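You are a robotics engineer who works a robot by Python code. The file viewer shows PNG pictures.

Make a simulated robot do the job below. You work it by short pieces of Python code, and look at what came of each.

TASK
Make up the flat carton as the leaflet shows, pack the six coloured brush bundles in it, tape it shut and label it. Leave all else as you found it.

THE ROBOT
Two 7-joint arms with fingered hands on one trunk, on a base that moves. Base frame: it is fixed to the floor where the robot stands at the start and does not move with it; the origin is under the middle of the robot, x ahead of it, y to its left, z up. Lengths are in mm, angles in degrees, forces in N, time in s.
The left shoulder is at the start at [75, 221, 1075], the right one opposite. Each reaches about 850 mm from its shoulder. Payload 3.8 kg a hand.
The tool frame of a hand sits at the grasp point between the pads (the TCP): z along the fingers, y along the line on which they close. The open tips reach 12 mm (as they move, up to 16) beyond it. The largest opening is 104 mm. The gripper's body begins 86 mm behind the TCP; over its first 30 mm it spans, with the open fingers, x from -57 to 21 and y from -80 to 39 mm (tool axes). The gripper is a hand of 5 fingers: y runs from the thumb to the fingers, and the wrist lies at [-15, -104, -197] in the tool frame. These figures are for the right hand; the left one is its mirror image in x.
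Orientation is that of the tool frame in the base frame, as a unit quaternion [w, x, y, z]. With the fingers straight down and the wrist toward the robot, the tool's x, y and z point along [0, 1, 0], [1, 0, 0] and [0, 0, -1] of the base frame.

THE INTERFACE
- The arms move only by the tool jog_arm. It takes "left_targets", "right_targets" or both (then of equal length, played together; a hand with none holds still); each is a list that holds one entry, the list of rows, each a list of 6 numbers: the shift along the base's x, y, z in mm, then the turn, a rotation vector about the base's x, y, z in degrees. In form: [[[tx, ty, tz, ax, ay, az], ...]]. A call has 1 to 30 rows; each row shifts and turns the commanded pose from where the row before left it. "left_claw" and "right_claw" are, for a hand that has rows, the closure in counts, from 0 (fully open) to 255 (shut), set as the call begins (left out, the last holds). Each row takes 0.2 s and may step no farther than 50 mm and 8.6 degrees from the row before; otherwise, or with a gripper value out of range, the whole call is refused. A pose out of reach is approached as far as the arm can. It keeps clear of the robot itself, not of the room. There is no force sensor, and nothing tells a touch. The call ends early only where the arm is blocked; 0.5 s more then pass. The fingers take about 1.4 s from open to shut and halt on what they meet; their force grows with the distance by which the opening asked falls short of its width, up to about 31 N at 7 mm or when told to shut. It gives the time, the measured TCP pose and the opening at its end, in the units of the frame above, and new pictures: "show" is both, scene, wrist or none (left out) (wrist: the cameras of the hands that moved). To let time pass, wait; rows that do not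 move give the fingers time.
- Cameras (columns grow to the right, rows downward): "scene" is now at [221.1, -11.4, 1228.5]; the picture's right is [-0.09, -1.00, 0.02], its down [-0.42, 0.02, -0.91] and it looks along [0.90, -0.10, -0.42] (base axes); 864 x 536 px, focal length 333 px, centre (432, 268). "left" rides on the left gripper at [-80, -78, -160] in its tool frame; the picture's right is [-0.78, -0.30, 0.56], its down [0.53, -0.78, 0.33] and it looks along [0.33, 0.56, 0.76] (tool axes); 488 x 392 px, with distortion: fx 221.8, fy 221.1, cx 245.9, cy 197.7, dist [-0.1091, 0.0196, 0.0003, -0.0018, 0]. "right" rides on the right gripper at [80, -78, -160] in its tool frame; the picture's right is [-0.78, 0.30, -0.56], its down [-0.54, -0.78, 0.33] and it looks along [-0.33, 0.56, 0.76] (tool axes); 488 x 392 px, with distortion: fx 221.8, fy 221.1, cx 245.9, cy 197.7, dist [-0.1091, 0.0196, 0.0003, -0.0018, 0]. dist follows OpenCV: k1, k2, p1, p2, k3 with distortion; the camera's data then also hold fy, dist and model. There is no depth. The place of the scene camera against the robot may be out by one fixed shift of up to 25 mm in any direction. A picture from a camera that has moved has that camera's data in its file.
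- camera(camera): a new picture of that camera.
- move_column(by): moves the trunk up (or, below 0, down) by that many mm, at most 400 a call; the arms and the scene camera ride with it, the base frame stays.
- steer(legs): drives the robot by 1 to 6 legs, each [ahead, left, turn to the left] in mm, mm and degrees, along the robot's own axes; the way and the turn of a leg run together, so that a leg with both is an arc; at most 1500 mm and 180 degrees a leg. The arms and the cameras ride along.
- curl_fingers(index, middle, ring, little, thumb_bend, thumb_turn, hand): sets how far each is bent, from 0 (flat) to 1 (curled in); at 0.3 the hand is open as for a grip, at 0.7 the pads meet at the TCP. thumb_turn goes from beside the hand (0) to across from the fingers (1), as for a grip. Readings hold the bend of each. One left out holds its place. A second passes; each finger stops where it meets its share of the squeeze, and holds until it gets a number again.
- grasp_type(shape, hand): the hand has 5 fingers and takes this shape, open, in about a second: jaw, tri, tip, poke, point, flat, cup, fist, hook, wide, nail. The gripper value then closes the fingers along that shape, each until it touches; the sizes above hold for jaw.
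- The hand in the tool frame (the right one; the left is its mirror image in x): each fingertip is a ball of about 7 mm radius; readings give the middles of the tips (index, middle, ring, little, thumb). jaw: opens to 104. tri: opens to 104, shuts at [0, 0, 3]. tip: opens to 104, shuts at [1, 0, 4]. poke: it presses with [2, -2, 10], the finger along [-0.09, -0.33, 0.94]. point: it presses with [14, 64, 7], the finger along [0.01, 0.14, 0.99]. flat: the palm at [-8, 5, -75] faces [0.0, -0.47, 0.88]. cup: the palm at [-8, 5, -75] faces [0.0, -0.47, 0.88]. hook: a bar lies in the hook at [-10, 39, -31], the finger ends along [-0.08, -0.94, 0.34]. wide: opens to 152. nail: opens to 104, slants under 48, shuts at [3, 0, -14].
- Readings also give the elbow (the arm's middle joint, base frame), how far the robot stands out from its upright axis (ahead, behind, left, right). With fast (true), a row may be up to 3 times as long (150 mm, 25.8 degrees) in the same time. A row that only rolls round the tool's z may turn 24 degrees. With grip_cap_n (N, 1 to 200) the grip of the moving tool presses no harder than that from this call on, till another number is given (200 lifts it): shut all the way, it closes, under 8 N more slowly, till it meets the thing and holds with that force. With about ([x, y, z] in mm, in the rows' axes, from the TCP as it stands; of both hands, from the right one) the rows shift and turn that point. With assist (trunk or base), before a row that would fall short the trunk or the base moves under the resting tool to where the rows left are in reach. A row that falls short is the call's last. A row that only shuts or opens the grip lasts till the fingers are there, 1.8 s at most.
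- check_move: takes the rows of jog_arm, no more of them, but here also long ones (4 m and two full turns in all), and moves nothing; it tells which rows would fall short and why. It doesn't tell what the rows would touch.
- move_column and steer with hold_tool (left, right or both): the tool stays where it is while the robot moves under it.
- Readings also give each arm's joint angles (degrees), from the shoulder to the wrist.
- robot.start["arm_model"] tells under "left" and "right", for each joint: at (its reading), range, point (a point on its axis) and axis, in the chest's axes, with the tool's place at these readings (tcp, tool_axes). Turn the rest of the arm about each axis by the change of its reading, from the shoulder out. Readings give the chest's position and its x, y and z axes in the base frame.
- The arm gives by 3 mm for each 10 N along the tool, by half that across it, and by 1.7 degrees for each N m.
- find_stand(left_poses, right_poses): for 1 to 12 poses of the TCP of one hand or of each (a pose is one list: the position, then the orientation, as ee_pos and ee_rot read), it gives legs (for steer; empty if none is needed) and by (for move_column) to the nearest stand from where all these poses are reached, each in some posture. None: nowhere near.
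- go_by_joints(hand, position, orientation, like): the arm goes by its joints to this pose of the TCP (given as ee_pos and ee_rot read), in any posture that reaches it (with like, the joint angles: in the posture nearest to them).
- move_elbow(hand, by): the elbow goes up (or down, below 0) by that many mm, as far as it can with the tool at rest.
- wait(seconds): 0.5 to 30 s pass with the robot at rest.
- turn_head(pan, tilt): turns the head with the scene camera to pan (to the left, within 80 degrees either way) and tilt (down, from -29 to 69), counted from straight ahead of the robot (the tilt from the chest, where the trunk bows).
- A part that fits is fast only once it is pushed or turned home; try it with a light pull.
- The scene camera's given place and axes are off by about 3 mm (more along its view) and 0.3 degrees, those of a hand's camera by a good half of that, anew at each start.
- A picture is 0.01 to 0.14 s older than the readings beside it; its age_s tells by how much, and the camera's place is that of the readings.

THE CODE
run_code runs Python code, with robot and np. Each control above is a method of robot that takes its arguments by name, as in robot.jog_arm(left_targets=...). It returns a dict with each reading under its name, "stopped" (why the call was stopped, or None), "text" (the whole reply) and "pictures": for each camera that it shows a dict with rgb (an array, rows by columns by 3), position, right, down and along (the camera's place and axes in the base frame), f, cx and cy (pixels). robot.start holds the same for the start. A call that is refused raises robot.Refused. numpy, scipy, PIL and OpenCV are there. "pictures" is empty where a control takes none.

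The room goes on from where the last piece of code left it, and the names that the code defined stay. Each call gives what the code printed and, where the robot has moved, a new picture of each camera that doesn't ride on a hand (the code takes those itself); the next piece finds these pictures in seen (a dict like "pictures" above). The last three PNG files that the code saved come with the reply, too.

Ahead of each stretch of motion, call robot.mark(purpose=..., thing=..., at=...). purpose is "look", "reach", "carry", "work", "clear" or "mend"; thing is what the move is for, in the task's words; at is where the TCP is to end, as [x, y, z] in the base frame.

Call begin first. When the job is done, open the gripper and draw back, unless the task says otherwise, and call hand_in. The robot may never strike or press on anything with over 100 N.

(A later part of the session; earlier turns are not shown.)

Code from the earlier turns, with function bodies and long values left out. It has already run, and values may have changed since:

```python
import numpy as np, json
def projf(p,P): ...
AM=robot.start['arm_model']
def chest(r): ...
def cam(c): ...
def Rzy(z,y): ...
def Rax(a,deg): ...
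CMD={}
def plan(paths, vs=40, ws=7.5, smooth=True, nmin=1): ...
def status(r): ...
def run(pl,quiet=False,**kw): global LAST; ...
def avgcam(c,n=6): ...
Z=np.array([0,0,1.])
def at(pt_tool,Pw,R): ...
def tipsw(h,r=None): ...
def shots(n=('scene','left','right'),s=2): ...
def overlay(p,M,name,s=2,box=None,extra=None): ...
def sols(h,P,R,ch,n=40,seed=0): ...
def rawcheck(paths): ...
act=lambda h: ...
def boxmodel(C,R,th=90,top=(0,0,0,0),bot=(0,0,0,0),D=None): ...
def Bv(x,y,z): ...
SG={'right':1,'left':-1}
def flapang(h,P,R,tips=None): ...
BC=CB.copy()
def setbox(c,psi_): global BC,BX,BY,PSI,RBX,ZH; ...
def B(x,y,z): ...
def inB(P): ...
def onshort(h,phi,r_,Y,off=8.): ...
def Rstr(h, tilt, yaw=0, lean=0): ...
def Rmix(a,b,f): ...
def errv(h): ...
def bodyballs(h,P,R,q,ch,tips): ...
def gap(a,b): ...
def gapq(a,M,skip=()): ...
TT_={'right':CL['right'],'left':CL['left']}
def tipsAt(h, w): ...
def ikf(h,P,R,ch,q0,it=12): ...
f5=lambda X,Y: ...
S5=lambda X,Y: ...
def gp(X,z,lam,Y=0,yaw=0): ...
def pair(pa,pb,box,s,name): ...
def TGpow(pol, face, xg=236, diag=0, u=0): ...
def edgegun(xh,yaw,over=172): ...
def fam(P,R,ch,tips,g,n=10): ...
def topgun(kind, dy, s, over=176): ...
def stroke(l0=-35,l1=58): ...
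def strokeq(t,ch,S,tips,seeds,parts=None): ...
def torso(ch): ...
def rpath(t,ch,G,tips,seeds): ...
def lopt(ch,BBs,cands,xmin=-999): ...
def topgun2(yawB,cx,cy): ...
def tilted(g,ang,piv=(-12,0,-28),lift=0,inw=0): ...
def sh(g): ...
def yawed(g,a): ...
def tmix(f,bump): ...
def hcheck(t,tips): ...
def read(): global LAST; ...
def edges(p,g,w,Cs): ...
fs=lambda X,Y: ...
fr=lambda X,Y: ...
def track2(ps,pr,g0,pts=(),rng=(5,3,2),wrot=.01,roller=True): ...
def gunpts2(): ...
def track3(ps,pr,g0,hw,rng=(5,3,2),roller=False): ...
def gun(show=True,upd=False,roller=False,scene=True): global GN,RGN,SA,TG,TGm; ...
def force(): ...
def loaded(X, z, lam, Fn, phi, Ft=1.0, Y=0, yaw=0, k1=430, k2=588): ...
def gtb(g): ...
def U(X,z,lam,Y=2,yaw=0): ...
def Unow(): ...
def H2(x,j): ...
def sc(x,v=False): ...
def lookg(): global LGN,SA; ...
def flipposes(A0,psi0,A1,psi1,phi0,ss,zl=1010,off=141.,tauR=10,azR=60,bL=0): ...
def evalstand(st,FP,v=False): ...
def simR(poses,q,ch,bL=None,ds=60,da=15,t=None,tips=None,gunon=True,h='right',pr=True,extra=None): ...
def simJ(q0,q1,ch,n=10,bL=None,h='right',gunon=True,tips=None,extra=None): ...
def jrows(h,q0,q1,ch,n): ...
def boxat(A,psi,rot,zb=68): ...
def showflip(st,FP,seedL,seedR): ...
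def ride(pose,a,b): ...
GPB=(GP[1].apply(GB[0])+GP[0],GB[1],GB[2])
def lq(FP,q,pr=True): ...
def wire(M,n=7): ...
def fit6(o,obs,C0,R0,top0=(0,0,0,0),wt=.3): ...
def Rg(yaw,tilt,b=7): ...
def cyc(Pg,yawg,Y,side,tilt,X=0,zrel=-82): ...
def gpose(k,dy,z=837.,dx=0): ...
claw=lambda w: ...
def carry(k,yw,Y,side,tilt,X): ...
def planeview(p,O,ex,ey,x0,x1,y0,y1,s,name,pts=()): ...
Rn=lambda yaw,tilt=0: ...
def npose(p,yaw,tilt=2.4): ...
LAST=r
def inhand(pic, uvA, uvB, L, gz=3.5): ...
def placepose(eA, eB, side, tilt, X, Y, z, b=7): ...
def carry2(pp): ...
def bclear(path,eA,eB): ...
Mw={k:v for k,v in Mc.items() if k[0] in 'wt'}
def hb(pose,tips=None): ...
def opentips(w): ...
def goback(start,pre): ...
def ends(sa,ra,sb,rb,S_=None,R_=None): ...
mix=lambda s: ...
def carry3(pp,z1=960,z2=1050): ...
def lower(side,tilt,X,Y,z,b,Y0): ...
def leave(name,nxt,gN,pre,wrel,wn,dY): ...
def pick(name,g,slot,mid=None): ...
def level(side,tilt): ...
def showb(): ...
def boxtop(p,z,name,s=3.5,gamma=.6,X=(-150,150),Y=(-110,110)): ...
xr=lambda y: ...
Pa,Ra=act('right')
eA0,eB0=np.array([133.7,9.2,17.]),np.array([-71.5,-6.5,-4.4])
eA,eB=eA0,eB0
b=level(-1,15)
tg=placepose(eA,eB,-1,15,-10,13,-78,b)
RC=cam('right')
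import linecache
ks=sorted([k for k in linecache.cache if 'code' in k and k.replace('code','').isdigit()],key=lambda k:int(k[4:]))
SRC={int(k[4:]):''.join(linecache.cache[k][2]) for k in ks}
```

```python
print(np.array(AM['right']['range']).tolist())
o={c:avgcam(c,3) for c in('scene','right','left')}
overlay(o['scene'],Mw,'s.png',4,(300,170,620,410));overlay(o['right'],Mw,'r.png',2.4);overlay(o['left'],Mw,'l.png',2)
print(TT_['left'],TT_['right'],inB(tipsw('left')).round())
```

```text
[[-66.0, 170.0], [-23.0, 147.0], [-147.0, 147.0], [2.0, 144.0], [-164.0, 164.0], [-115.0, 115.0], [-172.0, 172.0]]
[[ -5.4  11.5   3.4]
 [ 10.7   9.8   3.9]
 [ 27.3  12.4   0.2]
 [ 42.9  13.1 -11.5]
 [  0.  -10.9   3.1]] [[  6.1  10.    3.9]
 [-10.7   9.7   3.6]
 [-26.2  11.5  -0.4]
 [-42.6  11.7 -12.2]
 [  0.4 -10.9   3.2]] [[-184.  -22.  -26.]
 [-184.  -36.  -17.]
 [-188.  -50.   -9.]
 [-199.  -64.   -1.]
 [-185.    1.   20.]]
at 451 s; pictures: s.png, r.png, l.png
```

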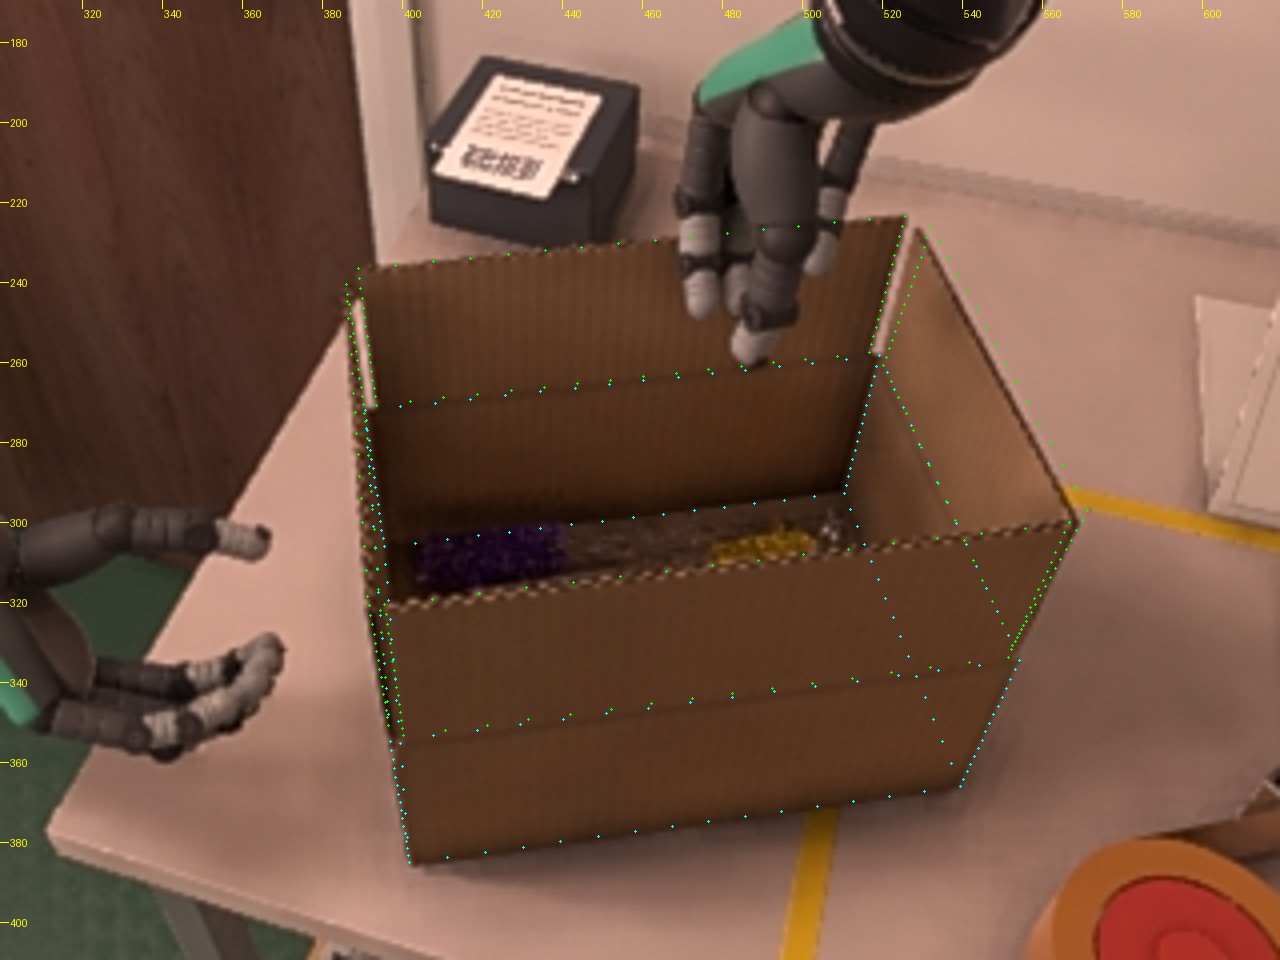

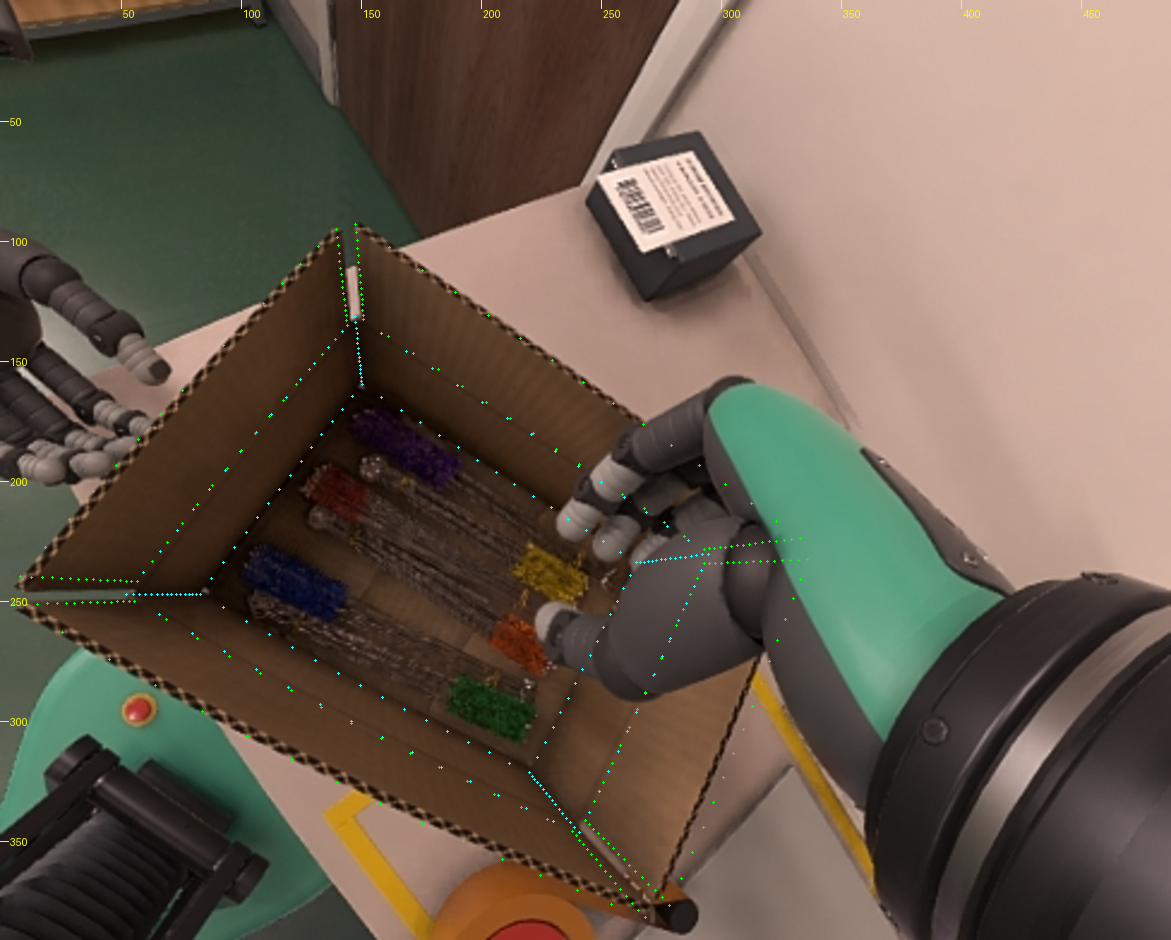

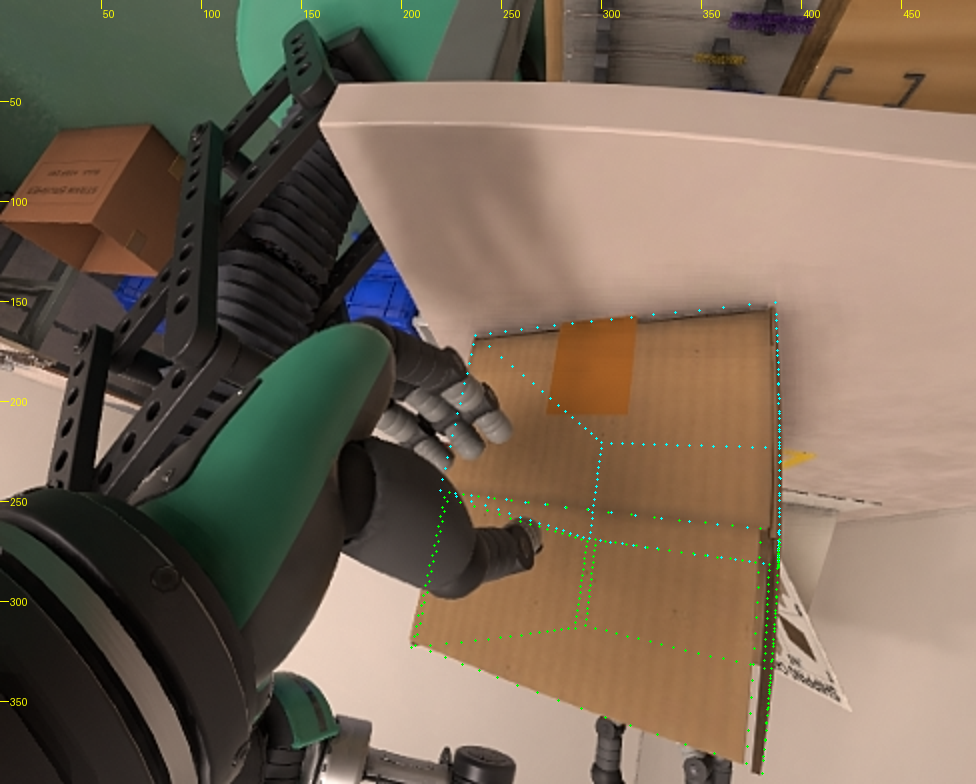

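```python
np.set_printoptions(linewidth=200,suppress=True)
Mc=boxmodel(BC,RBX,90,top=(0,0,0,0),bot=None);Mw=Mc
WF=52
for h in SG: TT_[h]=tipsAt(h,WF)
BIAS={'left':np.array([-1,-1.5,1.]),'right':np.array([-.5,.5,1.])}
YM={'right':12,'left':12}
def sfold(h,phi,yaw=None,lean=0,off=8.):
    r_=np.interp(phi,[0,90,135,165],[66,62,60,54]);tl=np.interp(phi,[0,45,90,135,165],[36,28,17,6,2]);yw=np.interp(phi,[90,135,155],[10,8,2]) if yaw is None else yaw
    P,R=at(TT_[h][1],onshort(h,phi,r_,YM[h],off),Rstr(h,tl,yw,lean));return P-BIAS[h],R
ch=chest(LAST)
for h in SG:
    print(h,LAST[h+'_joint angles'])
    for phi in (0,90,150):
        s_=sols(h,*sfold(h,phi),ch,24)
        print(phi);print(s_[::max(1,len(s_)//6)].round().astype(int))
```

```text
right [94.9, 38.2, -100.3, 97.8, -101.6, 62.3, -125.4]
0
[[  37   15   16   53   75 -109  -95 1135 -176 1089]
 [  36   20    7   53   84 -105  -94 1154 -178 1092]
 [  36   24   -1   53   93 -101  -94 1172 -177 1097]
 [  44   42  -43   53  -49   85   80 1232 -163 1146]
 [  54   47  -66   53  -32   80   74 1244 -150 1178]
 [  85    0  130   53  115  113   38 1047  -96 1248]
 [  87   42 -136   53   20   78   53 1219 -111 1262]]
90
[[  29   10    5   71   61 -100  -85 1112 -212 1058]
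 [  29   22  -11   71   78  -90  -82 1163 -202 1072]
 [  30   25  -16   71   83  -87  -81 1177 -198 1080]
 [  33   31  -26   71   92  -81  -81 1199 -189 1096]
 [  40   39  -42   71  105  -73  -82 1225 -174 1127]
 [  59   48  -77   71  -49   60   90 1245 -145 1190]
 [  98  -12  145   71   96   87   32  986 -112 1310]]
150
[[  34    8    4   62   45 -102  -96 1096 -193 1073]
 [  36   21  -17   62   68  -92  -89 1151 -180 1089]
 [  37   25  -23   62   74  -89  -88 1163 -175 1096]
 [  40   30  -34   62   83  -84  -87 1181 -166 1112]
 [  51  -20   60   62  -19 -109 -125  971 -181 1130]
 [  54  -21   64   62  -23 -108 -127  966 -178 1138]
 [  52   39  -61   62  104  -72  -87 1208 -144 1155]
 [  66   42  -87   62  -55   63   88 1213 -125 1199]
 [  94  -10  145   62   85   77   35  992 -109 1290]]
left [24.1, 36.7, -27.6, 74.8, -79.7, 88.3, -56.2]
0
[[   8   16    5   94   85  -80  -74  586 -461 1025]
 [   8   26   -4   94   95  -71  -74  545 -476 1041]
 [  10   34  -12   94  103  -63  -75  510 -483 1062]
 [  31   58  -51   94  140  -42  -92  426 -469 1159]
 [  37   61  -59   94  -33   40   84  419 -463 1173]
 [  51   63  -78   94  -19   37   75  409 -449 1203]
 [  87   60 -124   94 -162  -37 -131  405 -407 1270]]
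90
[[  13    0    0   95   51  -86  -66  655 -417 1019]
 [  18   26  -22   95   72  -66  -55  542 -434 1050]
 [  23   35  -34   95   81  -57  -52  501 -430 1079]
 [  33   43  -49   95  -89   47  128  467 -420 1116]
 [  66   51  -94   95  -59   26  119  429 -379 1211]
 [ 100   39 -141   95 -153  -18 -126  454 -315 1315]]
150
[[  18   -1    1   87   39  -93  -73  657 -392 1028]
 [  22  -21   21   87   15 -102  -90  739 -357 1050]
 [  24   26  -28   87   67  -73  -58  536 -408 1062]
 [  27   30  -34   87   72  -69  -57  516 -406 1076]
 [  30   34  -40   87   76  -65  -55  502 -403 1089]
 [  35   37  -48   87  -99   61  126  485 -398 1106]
 [  65   46  -92   87  -72   39  124  444 -360 1200]]
at 451 s; pictures: none, as the robot has not moved
```

```python
def Rthumb(h,t,lean=10,yaw=0):
    u=Rax(Z,yaw).apply(-SG[h]*BX);t=np.radians(t);return Rax(BX,lean)*Rzy(-Z*np.cos(t)+u*np.sin(t),-u*np.cos(t)-Z*np.sin(t))
def sfold(h,phi,off=8.5):
    r_=np.interp(phi,[0,90,135,165],[66,63,61,56]);tl=np.interp(phi,[0,45,90,135,155],[38,32,22,11,7])
    P,R=at(TT_[h][4],onshort(h,phi,r_,4,off),Rthumb(h,tl));return P-BIAS[h],R
def simboth(pl,every=2,tips=None,Mf=None,q0=None,ch=None,angf=None):
    ch=ch or chest(LAST);q={h:np.array(LAST[h+'_joint angles']) if q0 is None else q0[h] for h in SG};N=len(next(iter(pl.values())))
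    for i in range(N):
        bb={};out=[]
        for h in SG:
            P,R=pl[h][i] if h in pl else CMD[h];q[h],e=ikf(h,P,R,ch,q[h],30);T=(tips or TT_)[h];T=T(i) if callable(T) else T;bb[h]=bodyballs(h,P,R,q[h],ch,T)
            if h in pl: out.append('%s %s %s e%.0f %s %s'%(h[0],inB(P)[0].round().astype(int),q[h].round().astype(int),e,angf(h,P+BIAS[h],R,T) if angf else '',gapq(bb[h],Mf(i,h) if callable(Mf) else Mf)))
        if i%every==0 or i==N-1: print(i,' | '.join(out),gap(bb['left'],bb['right']),gap(bb['right'],GPB)[0])
    return q
Pr,Rr=CMD['right'];Pl,Rl=CMD['left'];sR=sfold('right',-9);sL=sfold('left',-9)
th=lambda h,p,R:at(TT_[h][4],B(*p),R)
FP={'right':[(Pr+Bv(45,0,28),Rmix(Rr,sR[1],.3)),th('right',(140,4,150),Rmix(Rr,sR[1],.8)),th('right',(160,4,105),sR[1]),sR],
    'left':[(Pl+Bv(-3,2,8),Rmix(Rl,sL[1],.15)),(Pl+(sL[0]-Pl)*.5+Bv(-8,0,0),Rmix(Rl,sL[1],.55)),(Pl+(sL[0]-Pl)*.85+Bv(-6,0,0),Rmix(Rl,sL[1],.85)),sL]}
pl0=plan(FP,vs=[35,35,28,18],ws=7.5)
q_=simboth(pl0,2,Mf=Mc);print(rawcheck(pl0))
sv=dict(CMD);CMD.update({h:FP[h][-1] for h in SG})
pl1=plan({h:[sfold(h,p) for p in (10,35,60,85,110,135,150)] for h in SG},vs=15,ws=5);CMD.update(sv)
Mk={k:Mc[k] for k in ('t0','t2','w0','w1','w2','w3')}
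q_=simboth(pl1,1,Mf=Mk,q0=q_,angf=flapang)
print(rawcheck({h:pl0[h][1::2]+[pl0[h][-1]]+pl1[h] for h in SG}))
```

```text
0 r [ 32  10 130] [  96   40 -100   98 -101   65 -120] e0  (29, 'f2', 't2') | l [-187  -12   -1] [ 25  37 -28  77 -81  88 -55] e0  (42, 'th', 't3') (211, 'th', 'f0') 258
2 r [ 57  10 145] [  97   43  -99   99  -99   68 -108] e0  (39, 'f0', 't2') | l [-189  -11    4] [ 25  39 -29  81 -85  87 -53] e0  (40, 'th', 't3') (241, 'th', 'th') 269
4 r [ 89  14 146] [ 97  47 -99  99 -98  70 -99] e0  (21, 'f2', 't1') | l [-191   -9    7] [ 26  41 -31  85 -90  86 -51] e0  (37, 'th', 't3') (255, 'th', 'th') 261
6 r [131  22 140] [ 96  50 -99  95 -96  71 -91] e0  (27, 'f0', 't1') | l [-194   -6   10] [ 28  43 -33  90 -96  85 -48] e0  (34, 'th', 't3') (279, 'th', 'th') 237
8 r [169  26 129] [ 95  53 -99  93 -95  72 -82] e0  (56, 'th', 't1') | l [-197   -3   13] [  30   44  -36   95 -102   85  -45] e0  (31, 'th', 't3') (302, 'th', 'th') 213
10 r [193  17 108] [  93   57 -100   93  -95   71  -71] e0  (41, 'th', 't1') | l [-198    2   19] [  33   45  -40  100 -112   87  -41] e0  (25, 'th', 't3') (311, 'th', 'th') 177
12 r [203   9  67] [  90   58 -102   93  -96   67  -61] e0  (20, 'th', 't1') | l [-197    8   28] [  37   45  -45  106 -123   91  -37] e0  (17, 'th', 't3') (305, 'th', 'th') 133
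14 r [194   9  32] [  86   56 -104   92  -98   63  -59] e0  (10, 'th', 't1') | l [-192   10   32] [  40   43  -49  108 -131   94  -35] e0  (9, 'th', 't3') (286, 'th', 'th') 111
every row is in reach
0 r [180   9  35] [  87   54 -104   93  -99   65  -56] e0 (4, 'th', 66) (57, 'th', 'w1') | l [-178   10   35] [  42   41  -50  107 -132   96  -33] e0 (4, 'th', 66) (57, 'th', 'w3') (258, 'th', 'th') 115
1 r [166   8  35] [  87   53 -104   94 -101   66  -53] e0 (16, 'th', 66) (56, 'th', 'w1') | l [-165   10   35] [  43   38  -52  106 -134   98  -32] e0 (16, 'th', 66) (57, 'th', 'w3') (229, 'th', 'th') 118
2 r [152   8  32] [  88   51 -105   95 -103   67  -49] e0 (30, 'th', 65) (53, 'f1', 'w1') | l [-151   10   32] [  44   35  -54  104 -136  100  -31] e0 (30, 'th', 65) (51, 'f1', 'w3') (199, 'th', 'th') 121
3 r [140   8  26] [  88   48 -106   96 -106   68  -45] e0 (43, 'th', 65) (42, 'f1', 'w1') | l [-138   10   26] [  46   31  -56  102 -138  102  -29] e0 (43, 'th', 65) (40, 'f1', 'w3') (172, 'th', 'th') 123
4 r [130   7  17] [  87   45 -107   96 -108   70  -41] e0 (58, 'th', 65) (32, 'f1', 'w1') | l [-128    9   17] [  47   28  -59   99 -140  103  -28] e0 (58, 'th', 65) (31, 'f1', 'w3') (149, 'th', 'th') 123
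5 r [122   7   5] [  87   42 -108   95 -111   71  -37] e0 (74, 'th', 64) (27, 'f1', 'w1') | l [-120    8    5] [  48   25  -61   95 -142  105  -27] e0 (74, 'th', 64) (25, 'f1', 'w3') (130, 'wrist', 'wrist') 122
6 r [120   7  -9] [  86   39 -110   94 -114   73  -34] e0 (89, 'th', 63) (21, 'palm', 't0') | l [-118    8   -9] [  48   23  -64   92 -144  106  -26] e0 (89, 'th', 63) (23, 'palm', 't0') (97, 'wrist', 'wrist') 117
7 r [121   6 -23] [  85   36 -111   92 -116   75  -31] e0 (105, 'th', 62) (19, 'palm', 't0') | l [-120    8  -23] [  49   20  -66   89 -146  107  -25] e0 (105, 'th', 62) (20, 'palm', 't0') (72, 'wrist', 'wrist') 112
8 r [126   5 -36] [  84   34 -113   90 -118   77  -29] e0 (120, 'th', 63) (18, 'palm', 't0') | l [-124    7  -36] [  49   19  -68   85 -148  108  -25] e0 (120, 'th', 63) (19, 'cuff', 't0') (52, 'wrist', 'wrist') 108
9 r [136   5 -46] [  83   32 -114   88 -120   78  -28] e0 (135, 'th', 62) (13, 'cuff', 't0') | l [-134    6  -46] [  49   18  -70   83 -149  109  -25] e0 (135, 'th', 62) (15, 'cuff', 't0') (44, 'wrist', 'wrist') 100
10 r [148   4 -53] [  83   31 -116   87 -122   79  -27] e0 (150, 'th', 59) (11, 'cuff', 't0') | l [-147    6  -53] [  49   18  -71   82 -150  110  -25] e0 (150, 'th', 59) (13, 'cuff', 't0') (48, 'wrist', 'wrist') 93
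every row is in reach
at 451 s; pictures: scene
```

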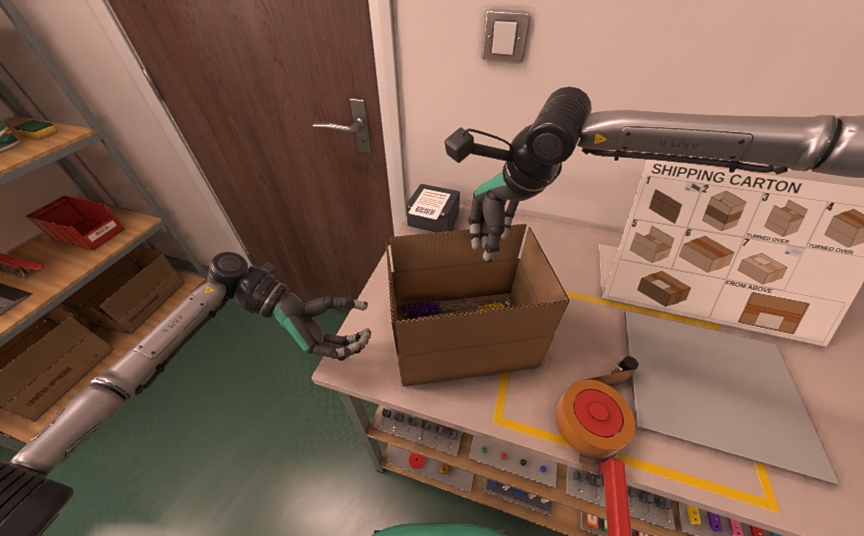

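```python
robot.mark(purpose='reach',thing='carton short flaps',at=sR[0].round().tolist())
r=run(pl0,left_claw=claw(52),right_claw=claw(52),grip_cap_n=200)
for h in SG: print(h,inB(tipsw(h)).round().tolist(),LAST[h+'_fingertips'])
o=shots()
overlay(o['scene'],Mc,'s.png',4,(300,170,620,410));overlay(o['right'],Mc,'r.png',2);overlay(o['left'],Mc,'l.png',2)
```

```text
t 454.1 stopped: None
  left [625.3 -47.9 963.6] err [-3.2 -1.  -0.1] [-0.1 -0.5 -0.1] w 90.1 bend [0.36, 0.36, 0.36, 0.37, 0.35, 0.98] q [  40   44  -48  109 -130   94  -35] elb [ 460. -402. 1130.]
  right [981.2 109.6 962.1] err [-1.3  2.2 -1.6] [ 0.3  0.2 -0.1] w 90.4 bend [0.35, 0.36, 0.35, 0.39, 0.36, 0.98] q [  87   56 -104   92  -98   63  -59] elb [1269. -134. 1274.]
right [[232.0, 23.0, -2.0], [231.0, 7.0, -5.0], [236.0, -11.0, -6.0], [242.0, -27.0, 5.0], [150.0, 6.0, 61.0]] [[6.1, 51.3, 3.8], [-10.8, 50.9, 4.2], [-28.2, 53.2, -0.2], [-42.1, 49.4, -15.5], [0.1, -53.5, 3.2]]
left [[-234.0, 23.0, -1.0], [-233.0, 5.0, -4.0], [-237.0, -11.0, -4.0], [-245.0, -27.0, 6.0], [-152.0, 5.0, 62.0]] [[-6.3, 51.6, 3.9], [11.6, 51.4, 3.7], [27.7, 52.3, -0.2], [42.0, 50.9, -15.0], [0.2, -53.2, 3.4]]
at 454 s; pictures: scene, s.png, r.png, l.png
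```

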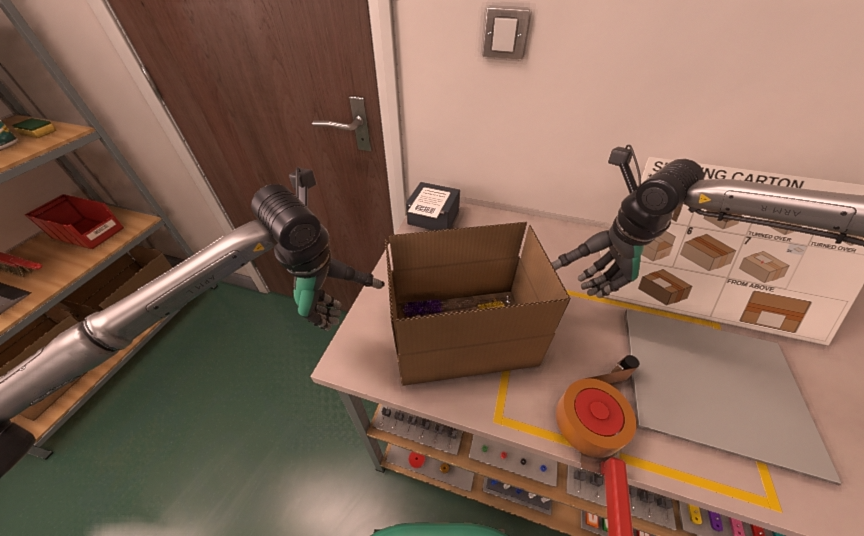

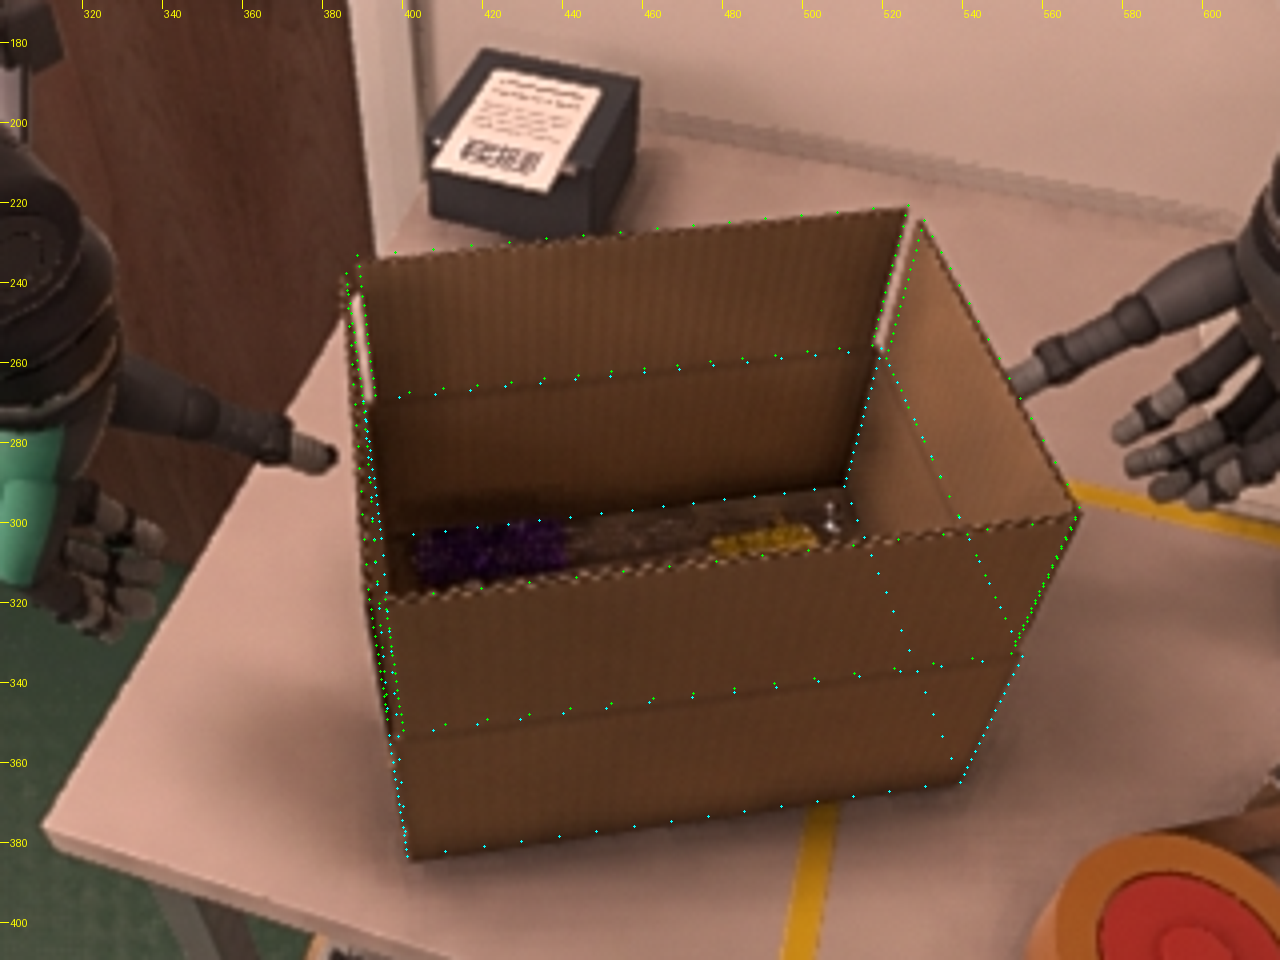

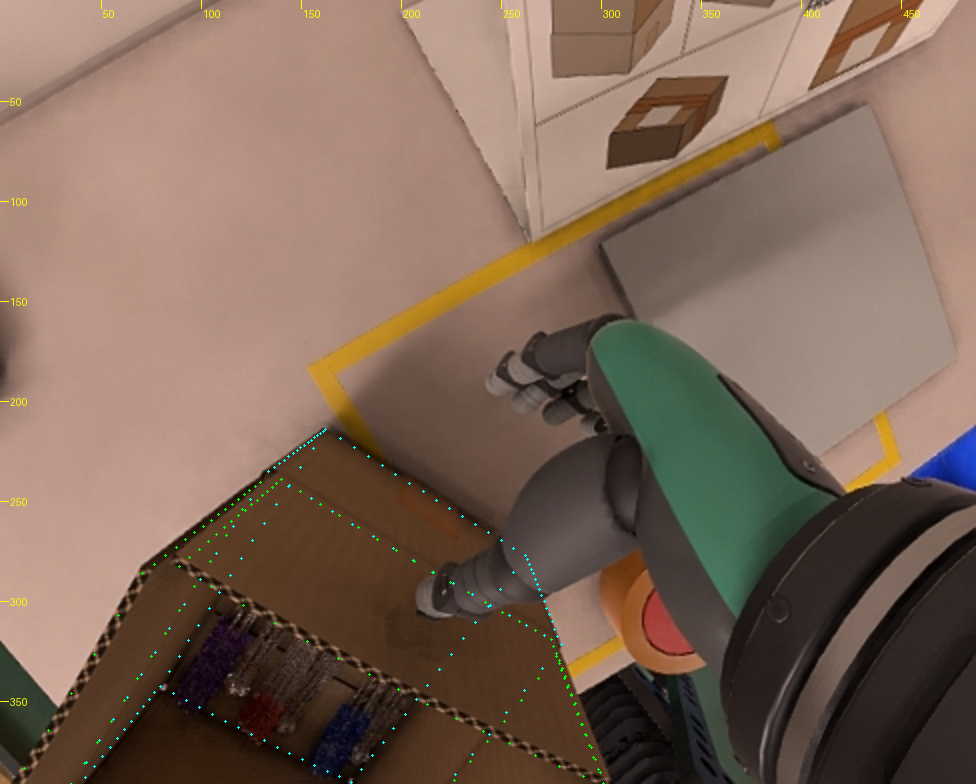

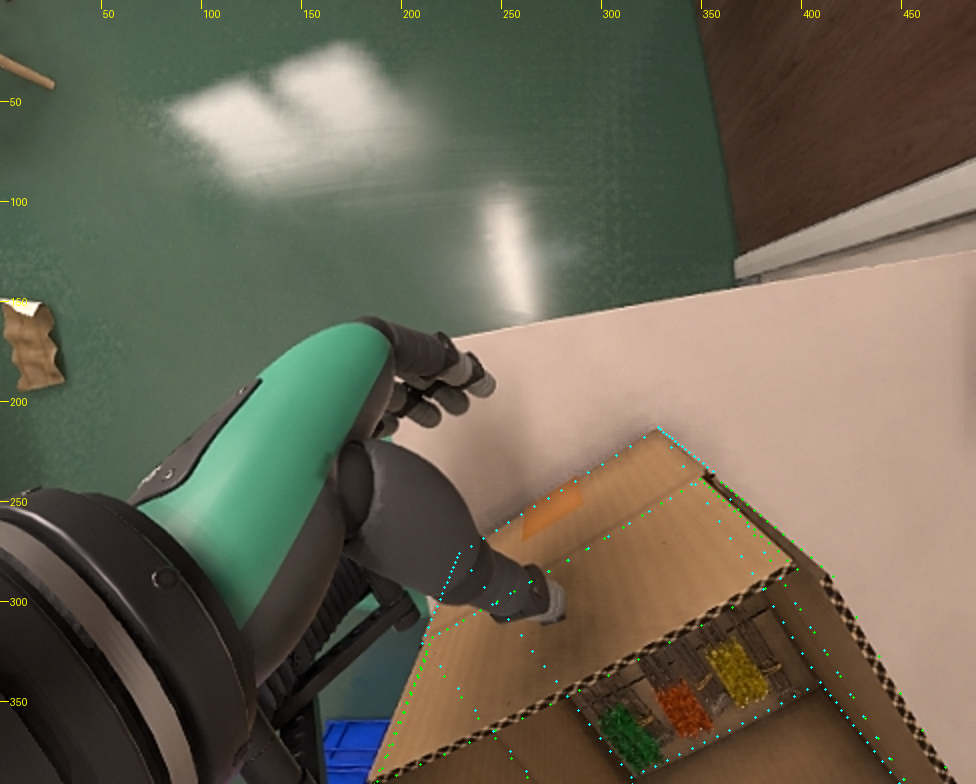

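```python
for h in SG: TT_[h]=np.array(LAST[h+'_fingertips'])
BIAS={'left':np.array([-2.5,-1,0.]),'right':np.array([-1,1.5,-1.])}
robot.mark(purpose='work',thing='carton short flaps',at=sfold('right',150)[0].round().tolist())
r=run(plan({h:[sfold(h,p) for p in (10,35,60,85,110,132)] for h in SG},vs=[15,15,15,15,14,12],ws=5))
for h in SG: print(h,inB(tipsw(h))[4].round(),flapang(h,*act(h)))
o=shots();M=boxmodel(BC,RBX,90,top=(0,132,0,132),bot=None)
overlay(o['scene'],M,'s.png',4,(300,170,620,410));overlay(o['right'],M,'r.png',2);overlay(o['left'],M,'l.png',2)
```

```text
t 456.5 stopped: None
  left [686.2 -26.7 889.6] err [-0.3  0.   0.3] [-0.1 -0.2 -0.1] w 87.9 bend [0.36, 0.36, 0.36, 0.37, 0.37, 0.98] q [  61   21  -85   85 -134  103  -16] elb [ 538. -282. 1157.]
  right [927.1  79.  892.8] err [-2.8  0.5  2.8] [0.1 0.6 0.3] w 91.0 bend [0.35, 0.36, 0.35, 0.39, 0.35, 0.98] q [  85   33 -115   90 -119   78  -28] elb [1166.  -95. 1258.]
right [ 76.   3. -29.] (125, 'th', 63)
left [-75.   4. -32.] (127, 'th', 65)
at 456 s; pictures: scene, s.png, r.png, l.png
```

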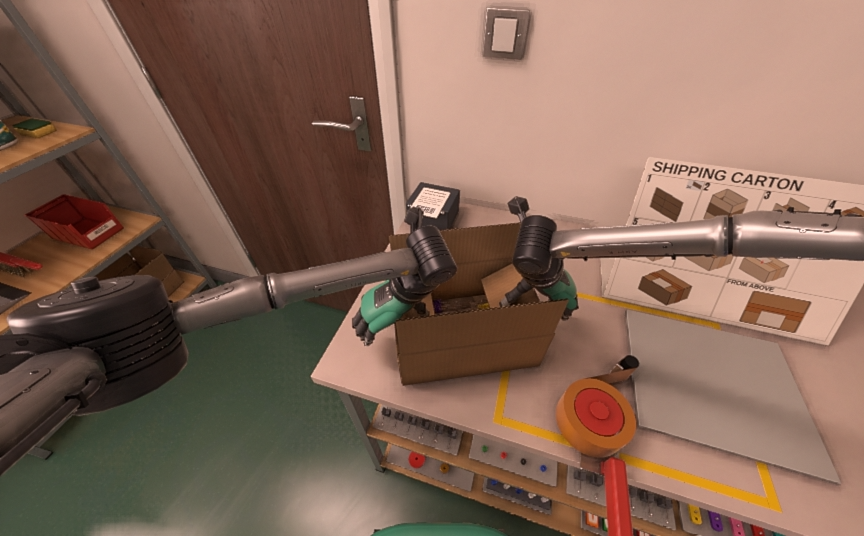

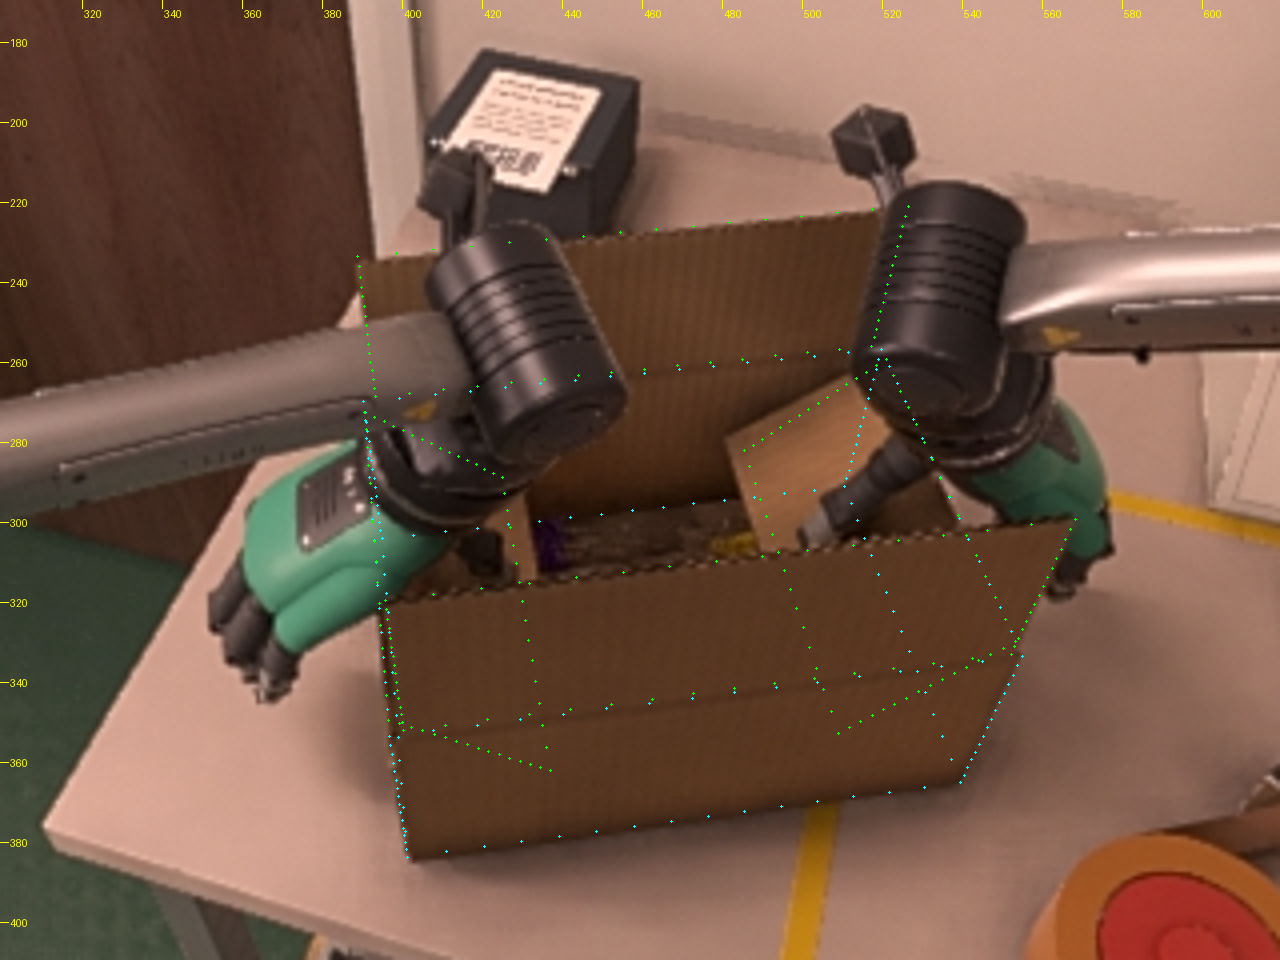

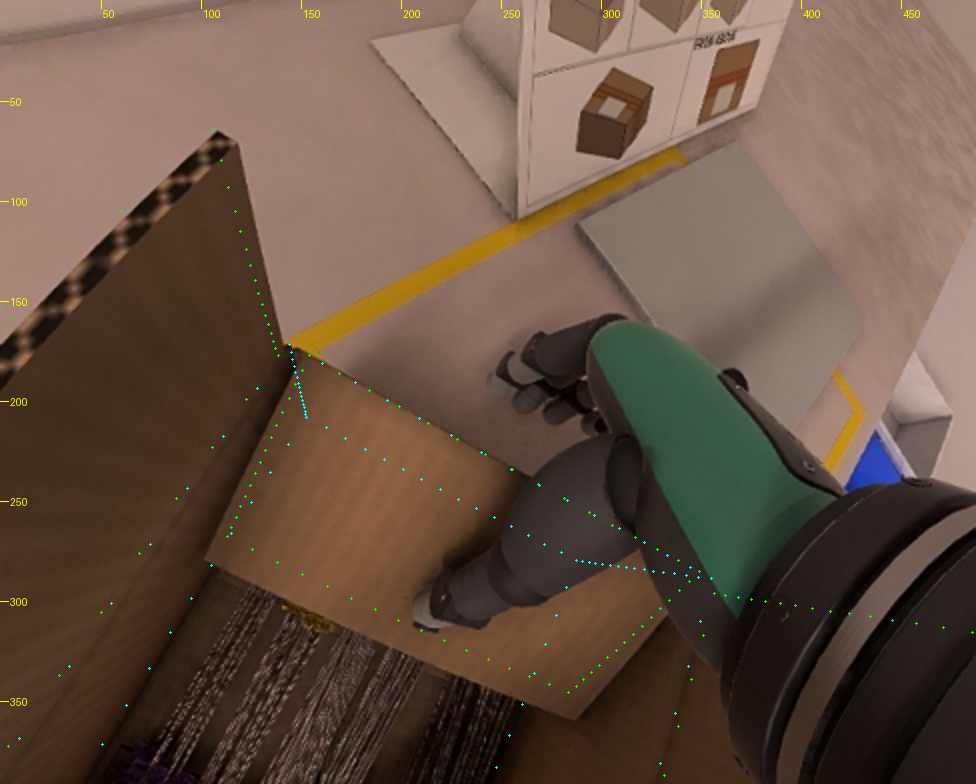

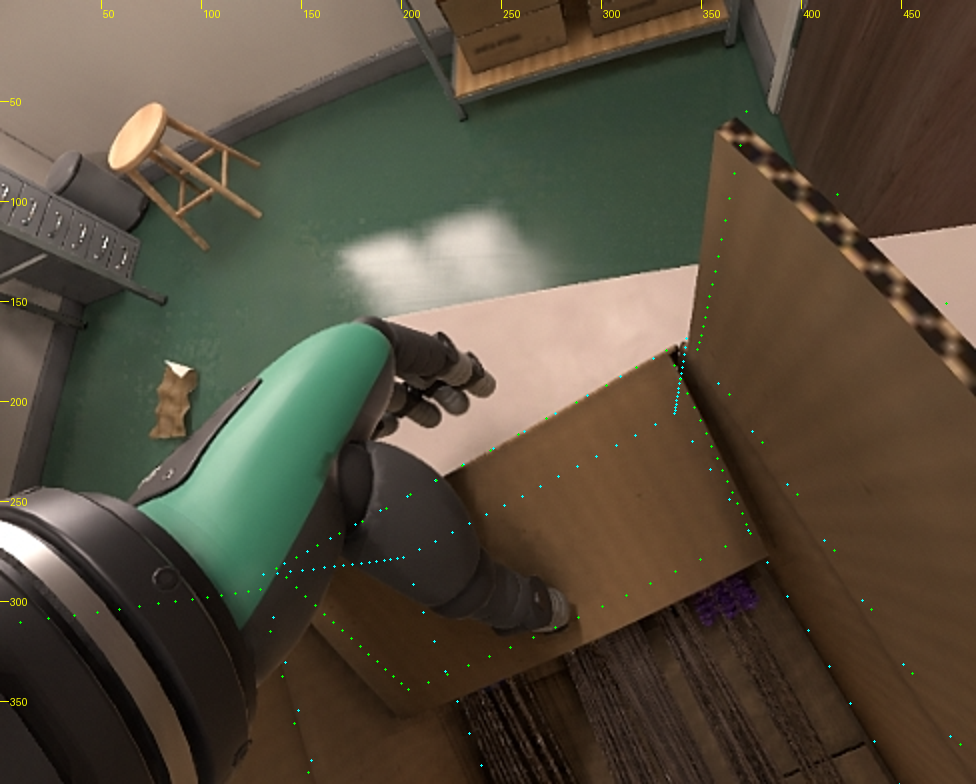

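```python
def shortang(p,k,i,uv):
    return min((round(np.linalg.norm(projf(p,boxmodel(BC,RBX,90,top=(0,a,0,a),bot=None)[k][i][None])[0]-uv),1),a) for a in np.arange(50,175,.5))
print(shortang(o['right'],'t1',2,(102.5,279.5)),shortang(o['left'],'t3',3,(384,278.5)))
e0={h:errv(h) for h in SG}
r=run(plan({h:[sfold(h,p) for p in (143,153)] for h in SG},vs=7,ws=3))
for h in SG: print(h,(errv(h)-e0[h]).round(1),inB(tipsw(h))[4].round(),flapang(h,*act(h)))
o=shots();M=boxmodel(BC,RBX,90,top=(0,146,0,146),bot=None)
overlay(o['scene'],M,'s.png',4,(300,170,620,410));overlay(o['right'],M,'r.png',2);overlay(o['left'],M,'l.png',2)
```

```text
(np.float64(0.4), np.float64(122.0)) (np.float64(0.8), np.float64(122.5))
t 457.6 stopped: None
  left [670.2 -35.6 878.9] err [-0.4 -1.1 -1.1] [ 0.  -0.1 -0.2] w 89.5 bend [0.36, 0.36, 0.36, 0.37, 0.35, 0.98] q [  63   21  -90   83 -132  103  -15] elb [ 537. -278. 1165.]
  right [942.7  83.6 882.3] err [-3.6 -1.4  1.5] [0.3 0.5 0.1] w 89.2 bend [0.35, 0.36, 0.35, 0.36, 0.37, 0.98] q [  84   31 -117   88 -121   79  -26] elb [1160.  -96. 1254.]
right [-0.8 -1.9 -1.2] [ 97.   3. -45.] (151, 'th', 57)
left [-0.2 -1.1 -1.4] [-97.   2. -48.] (153, 'th', 59)
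at 458 s; pictures: scene, s.png, r.png, l.png
```

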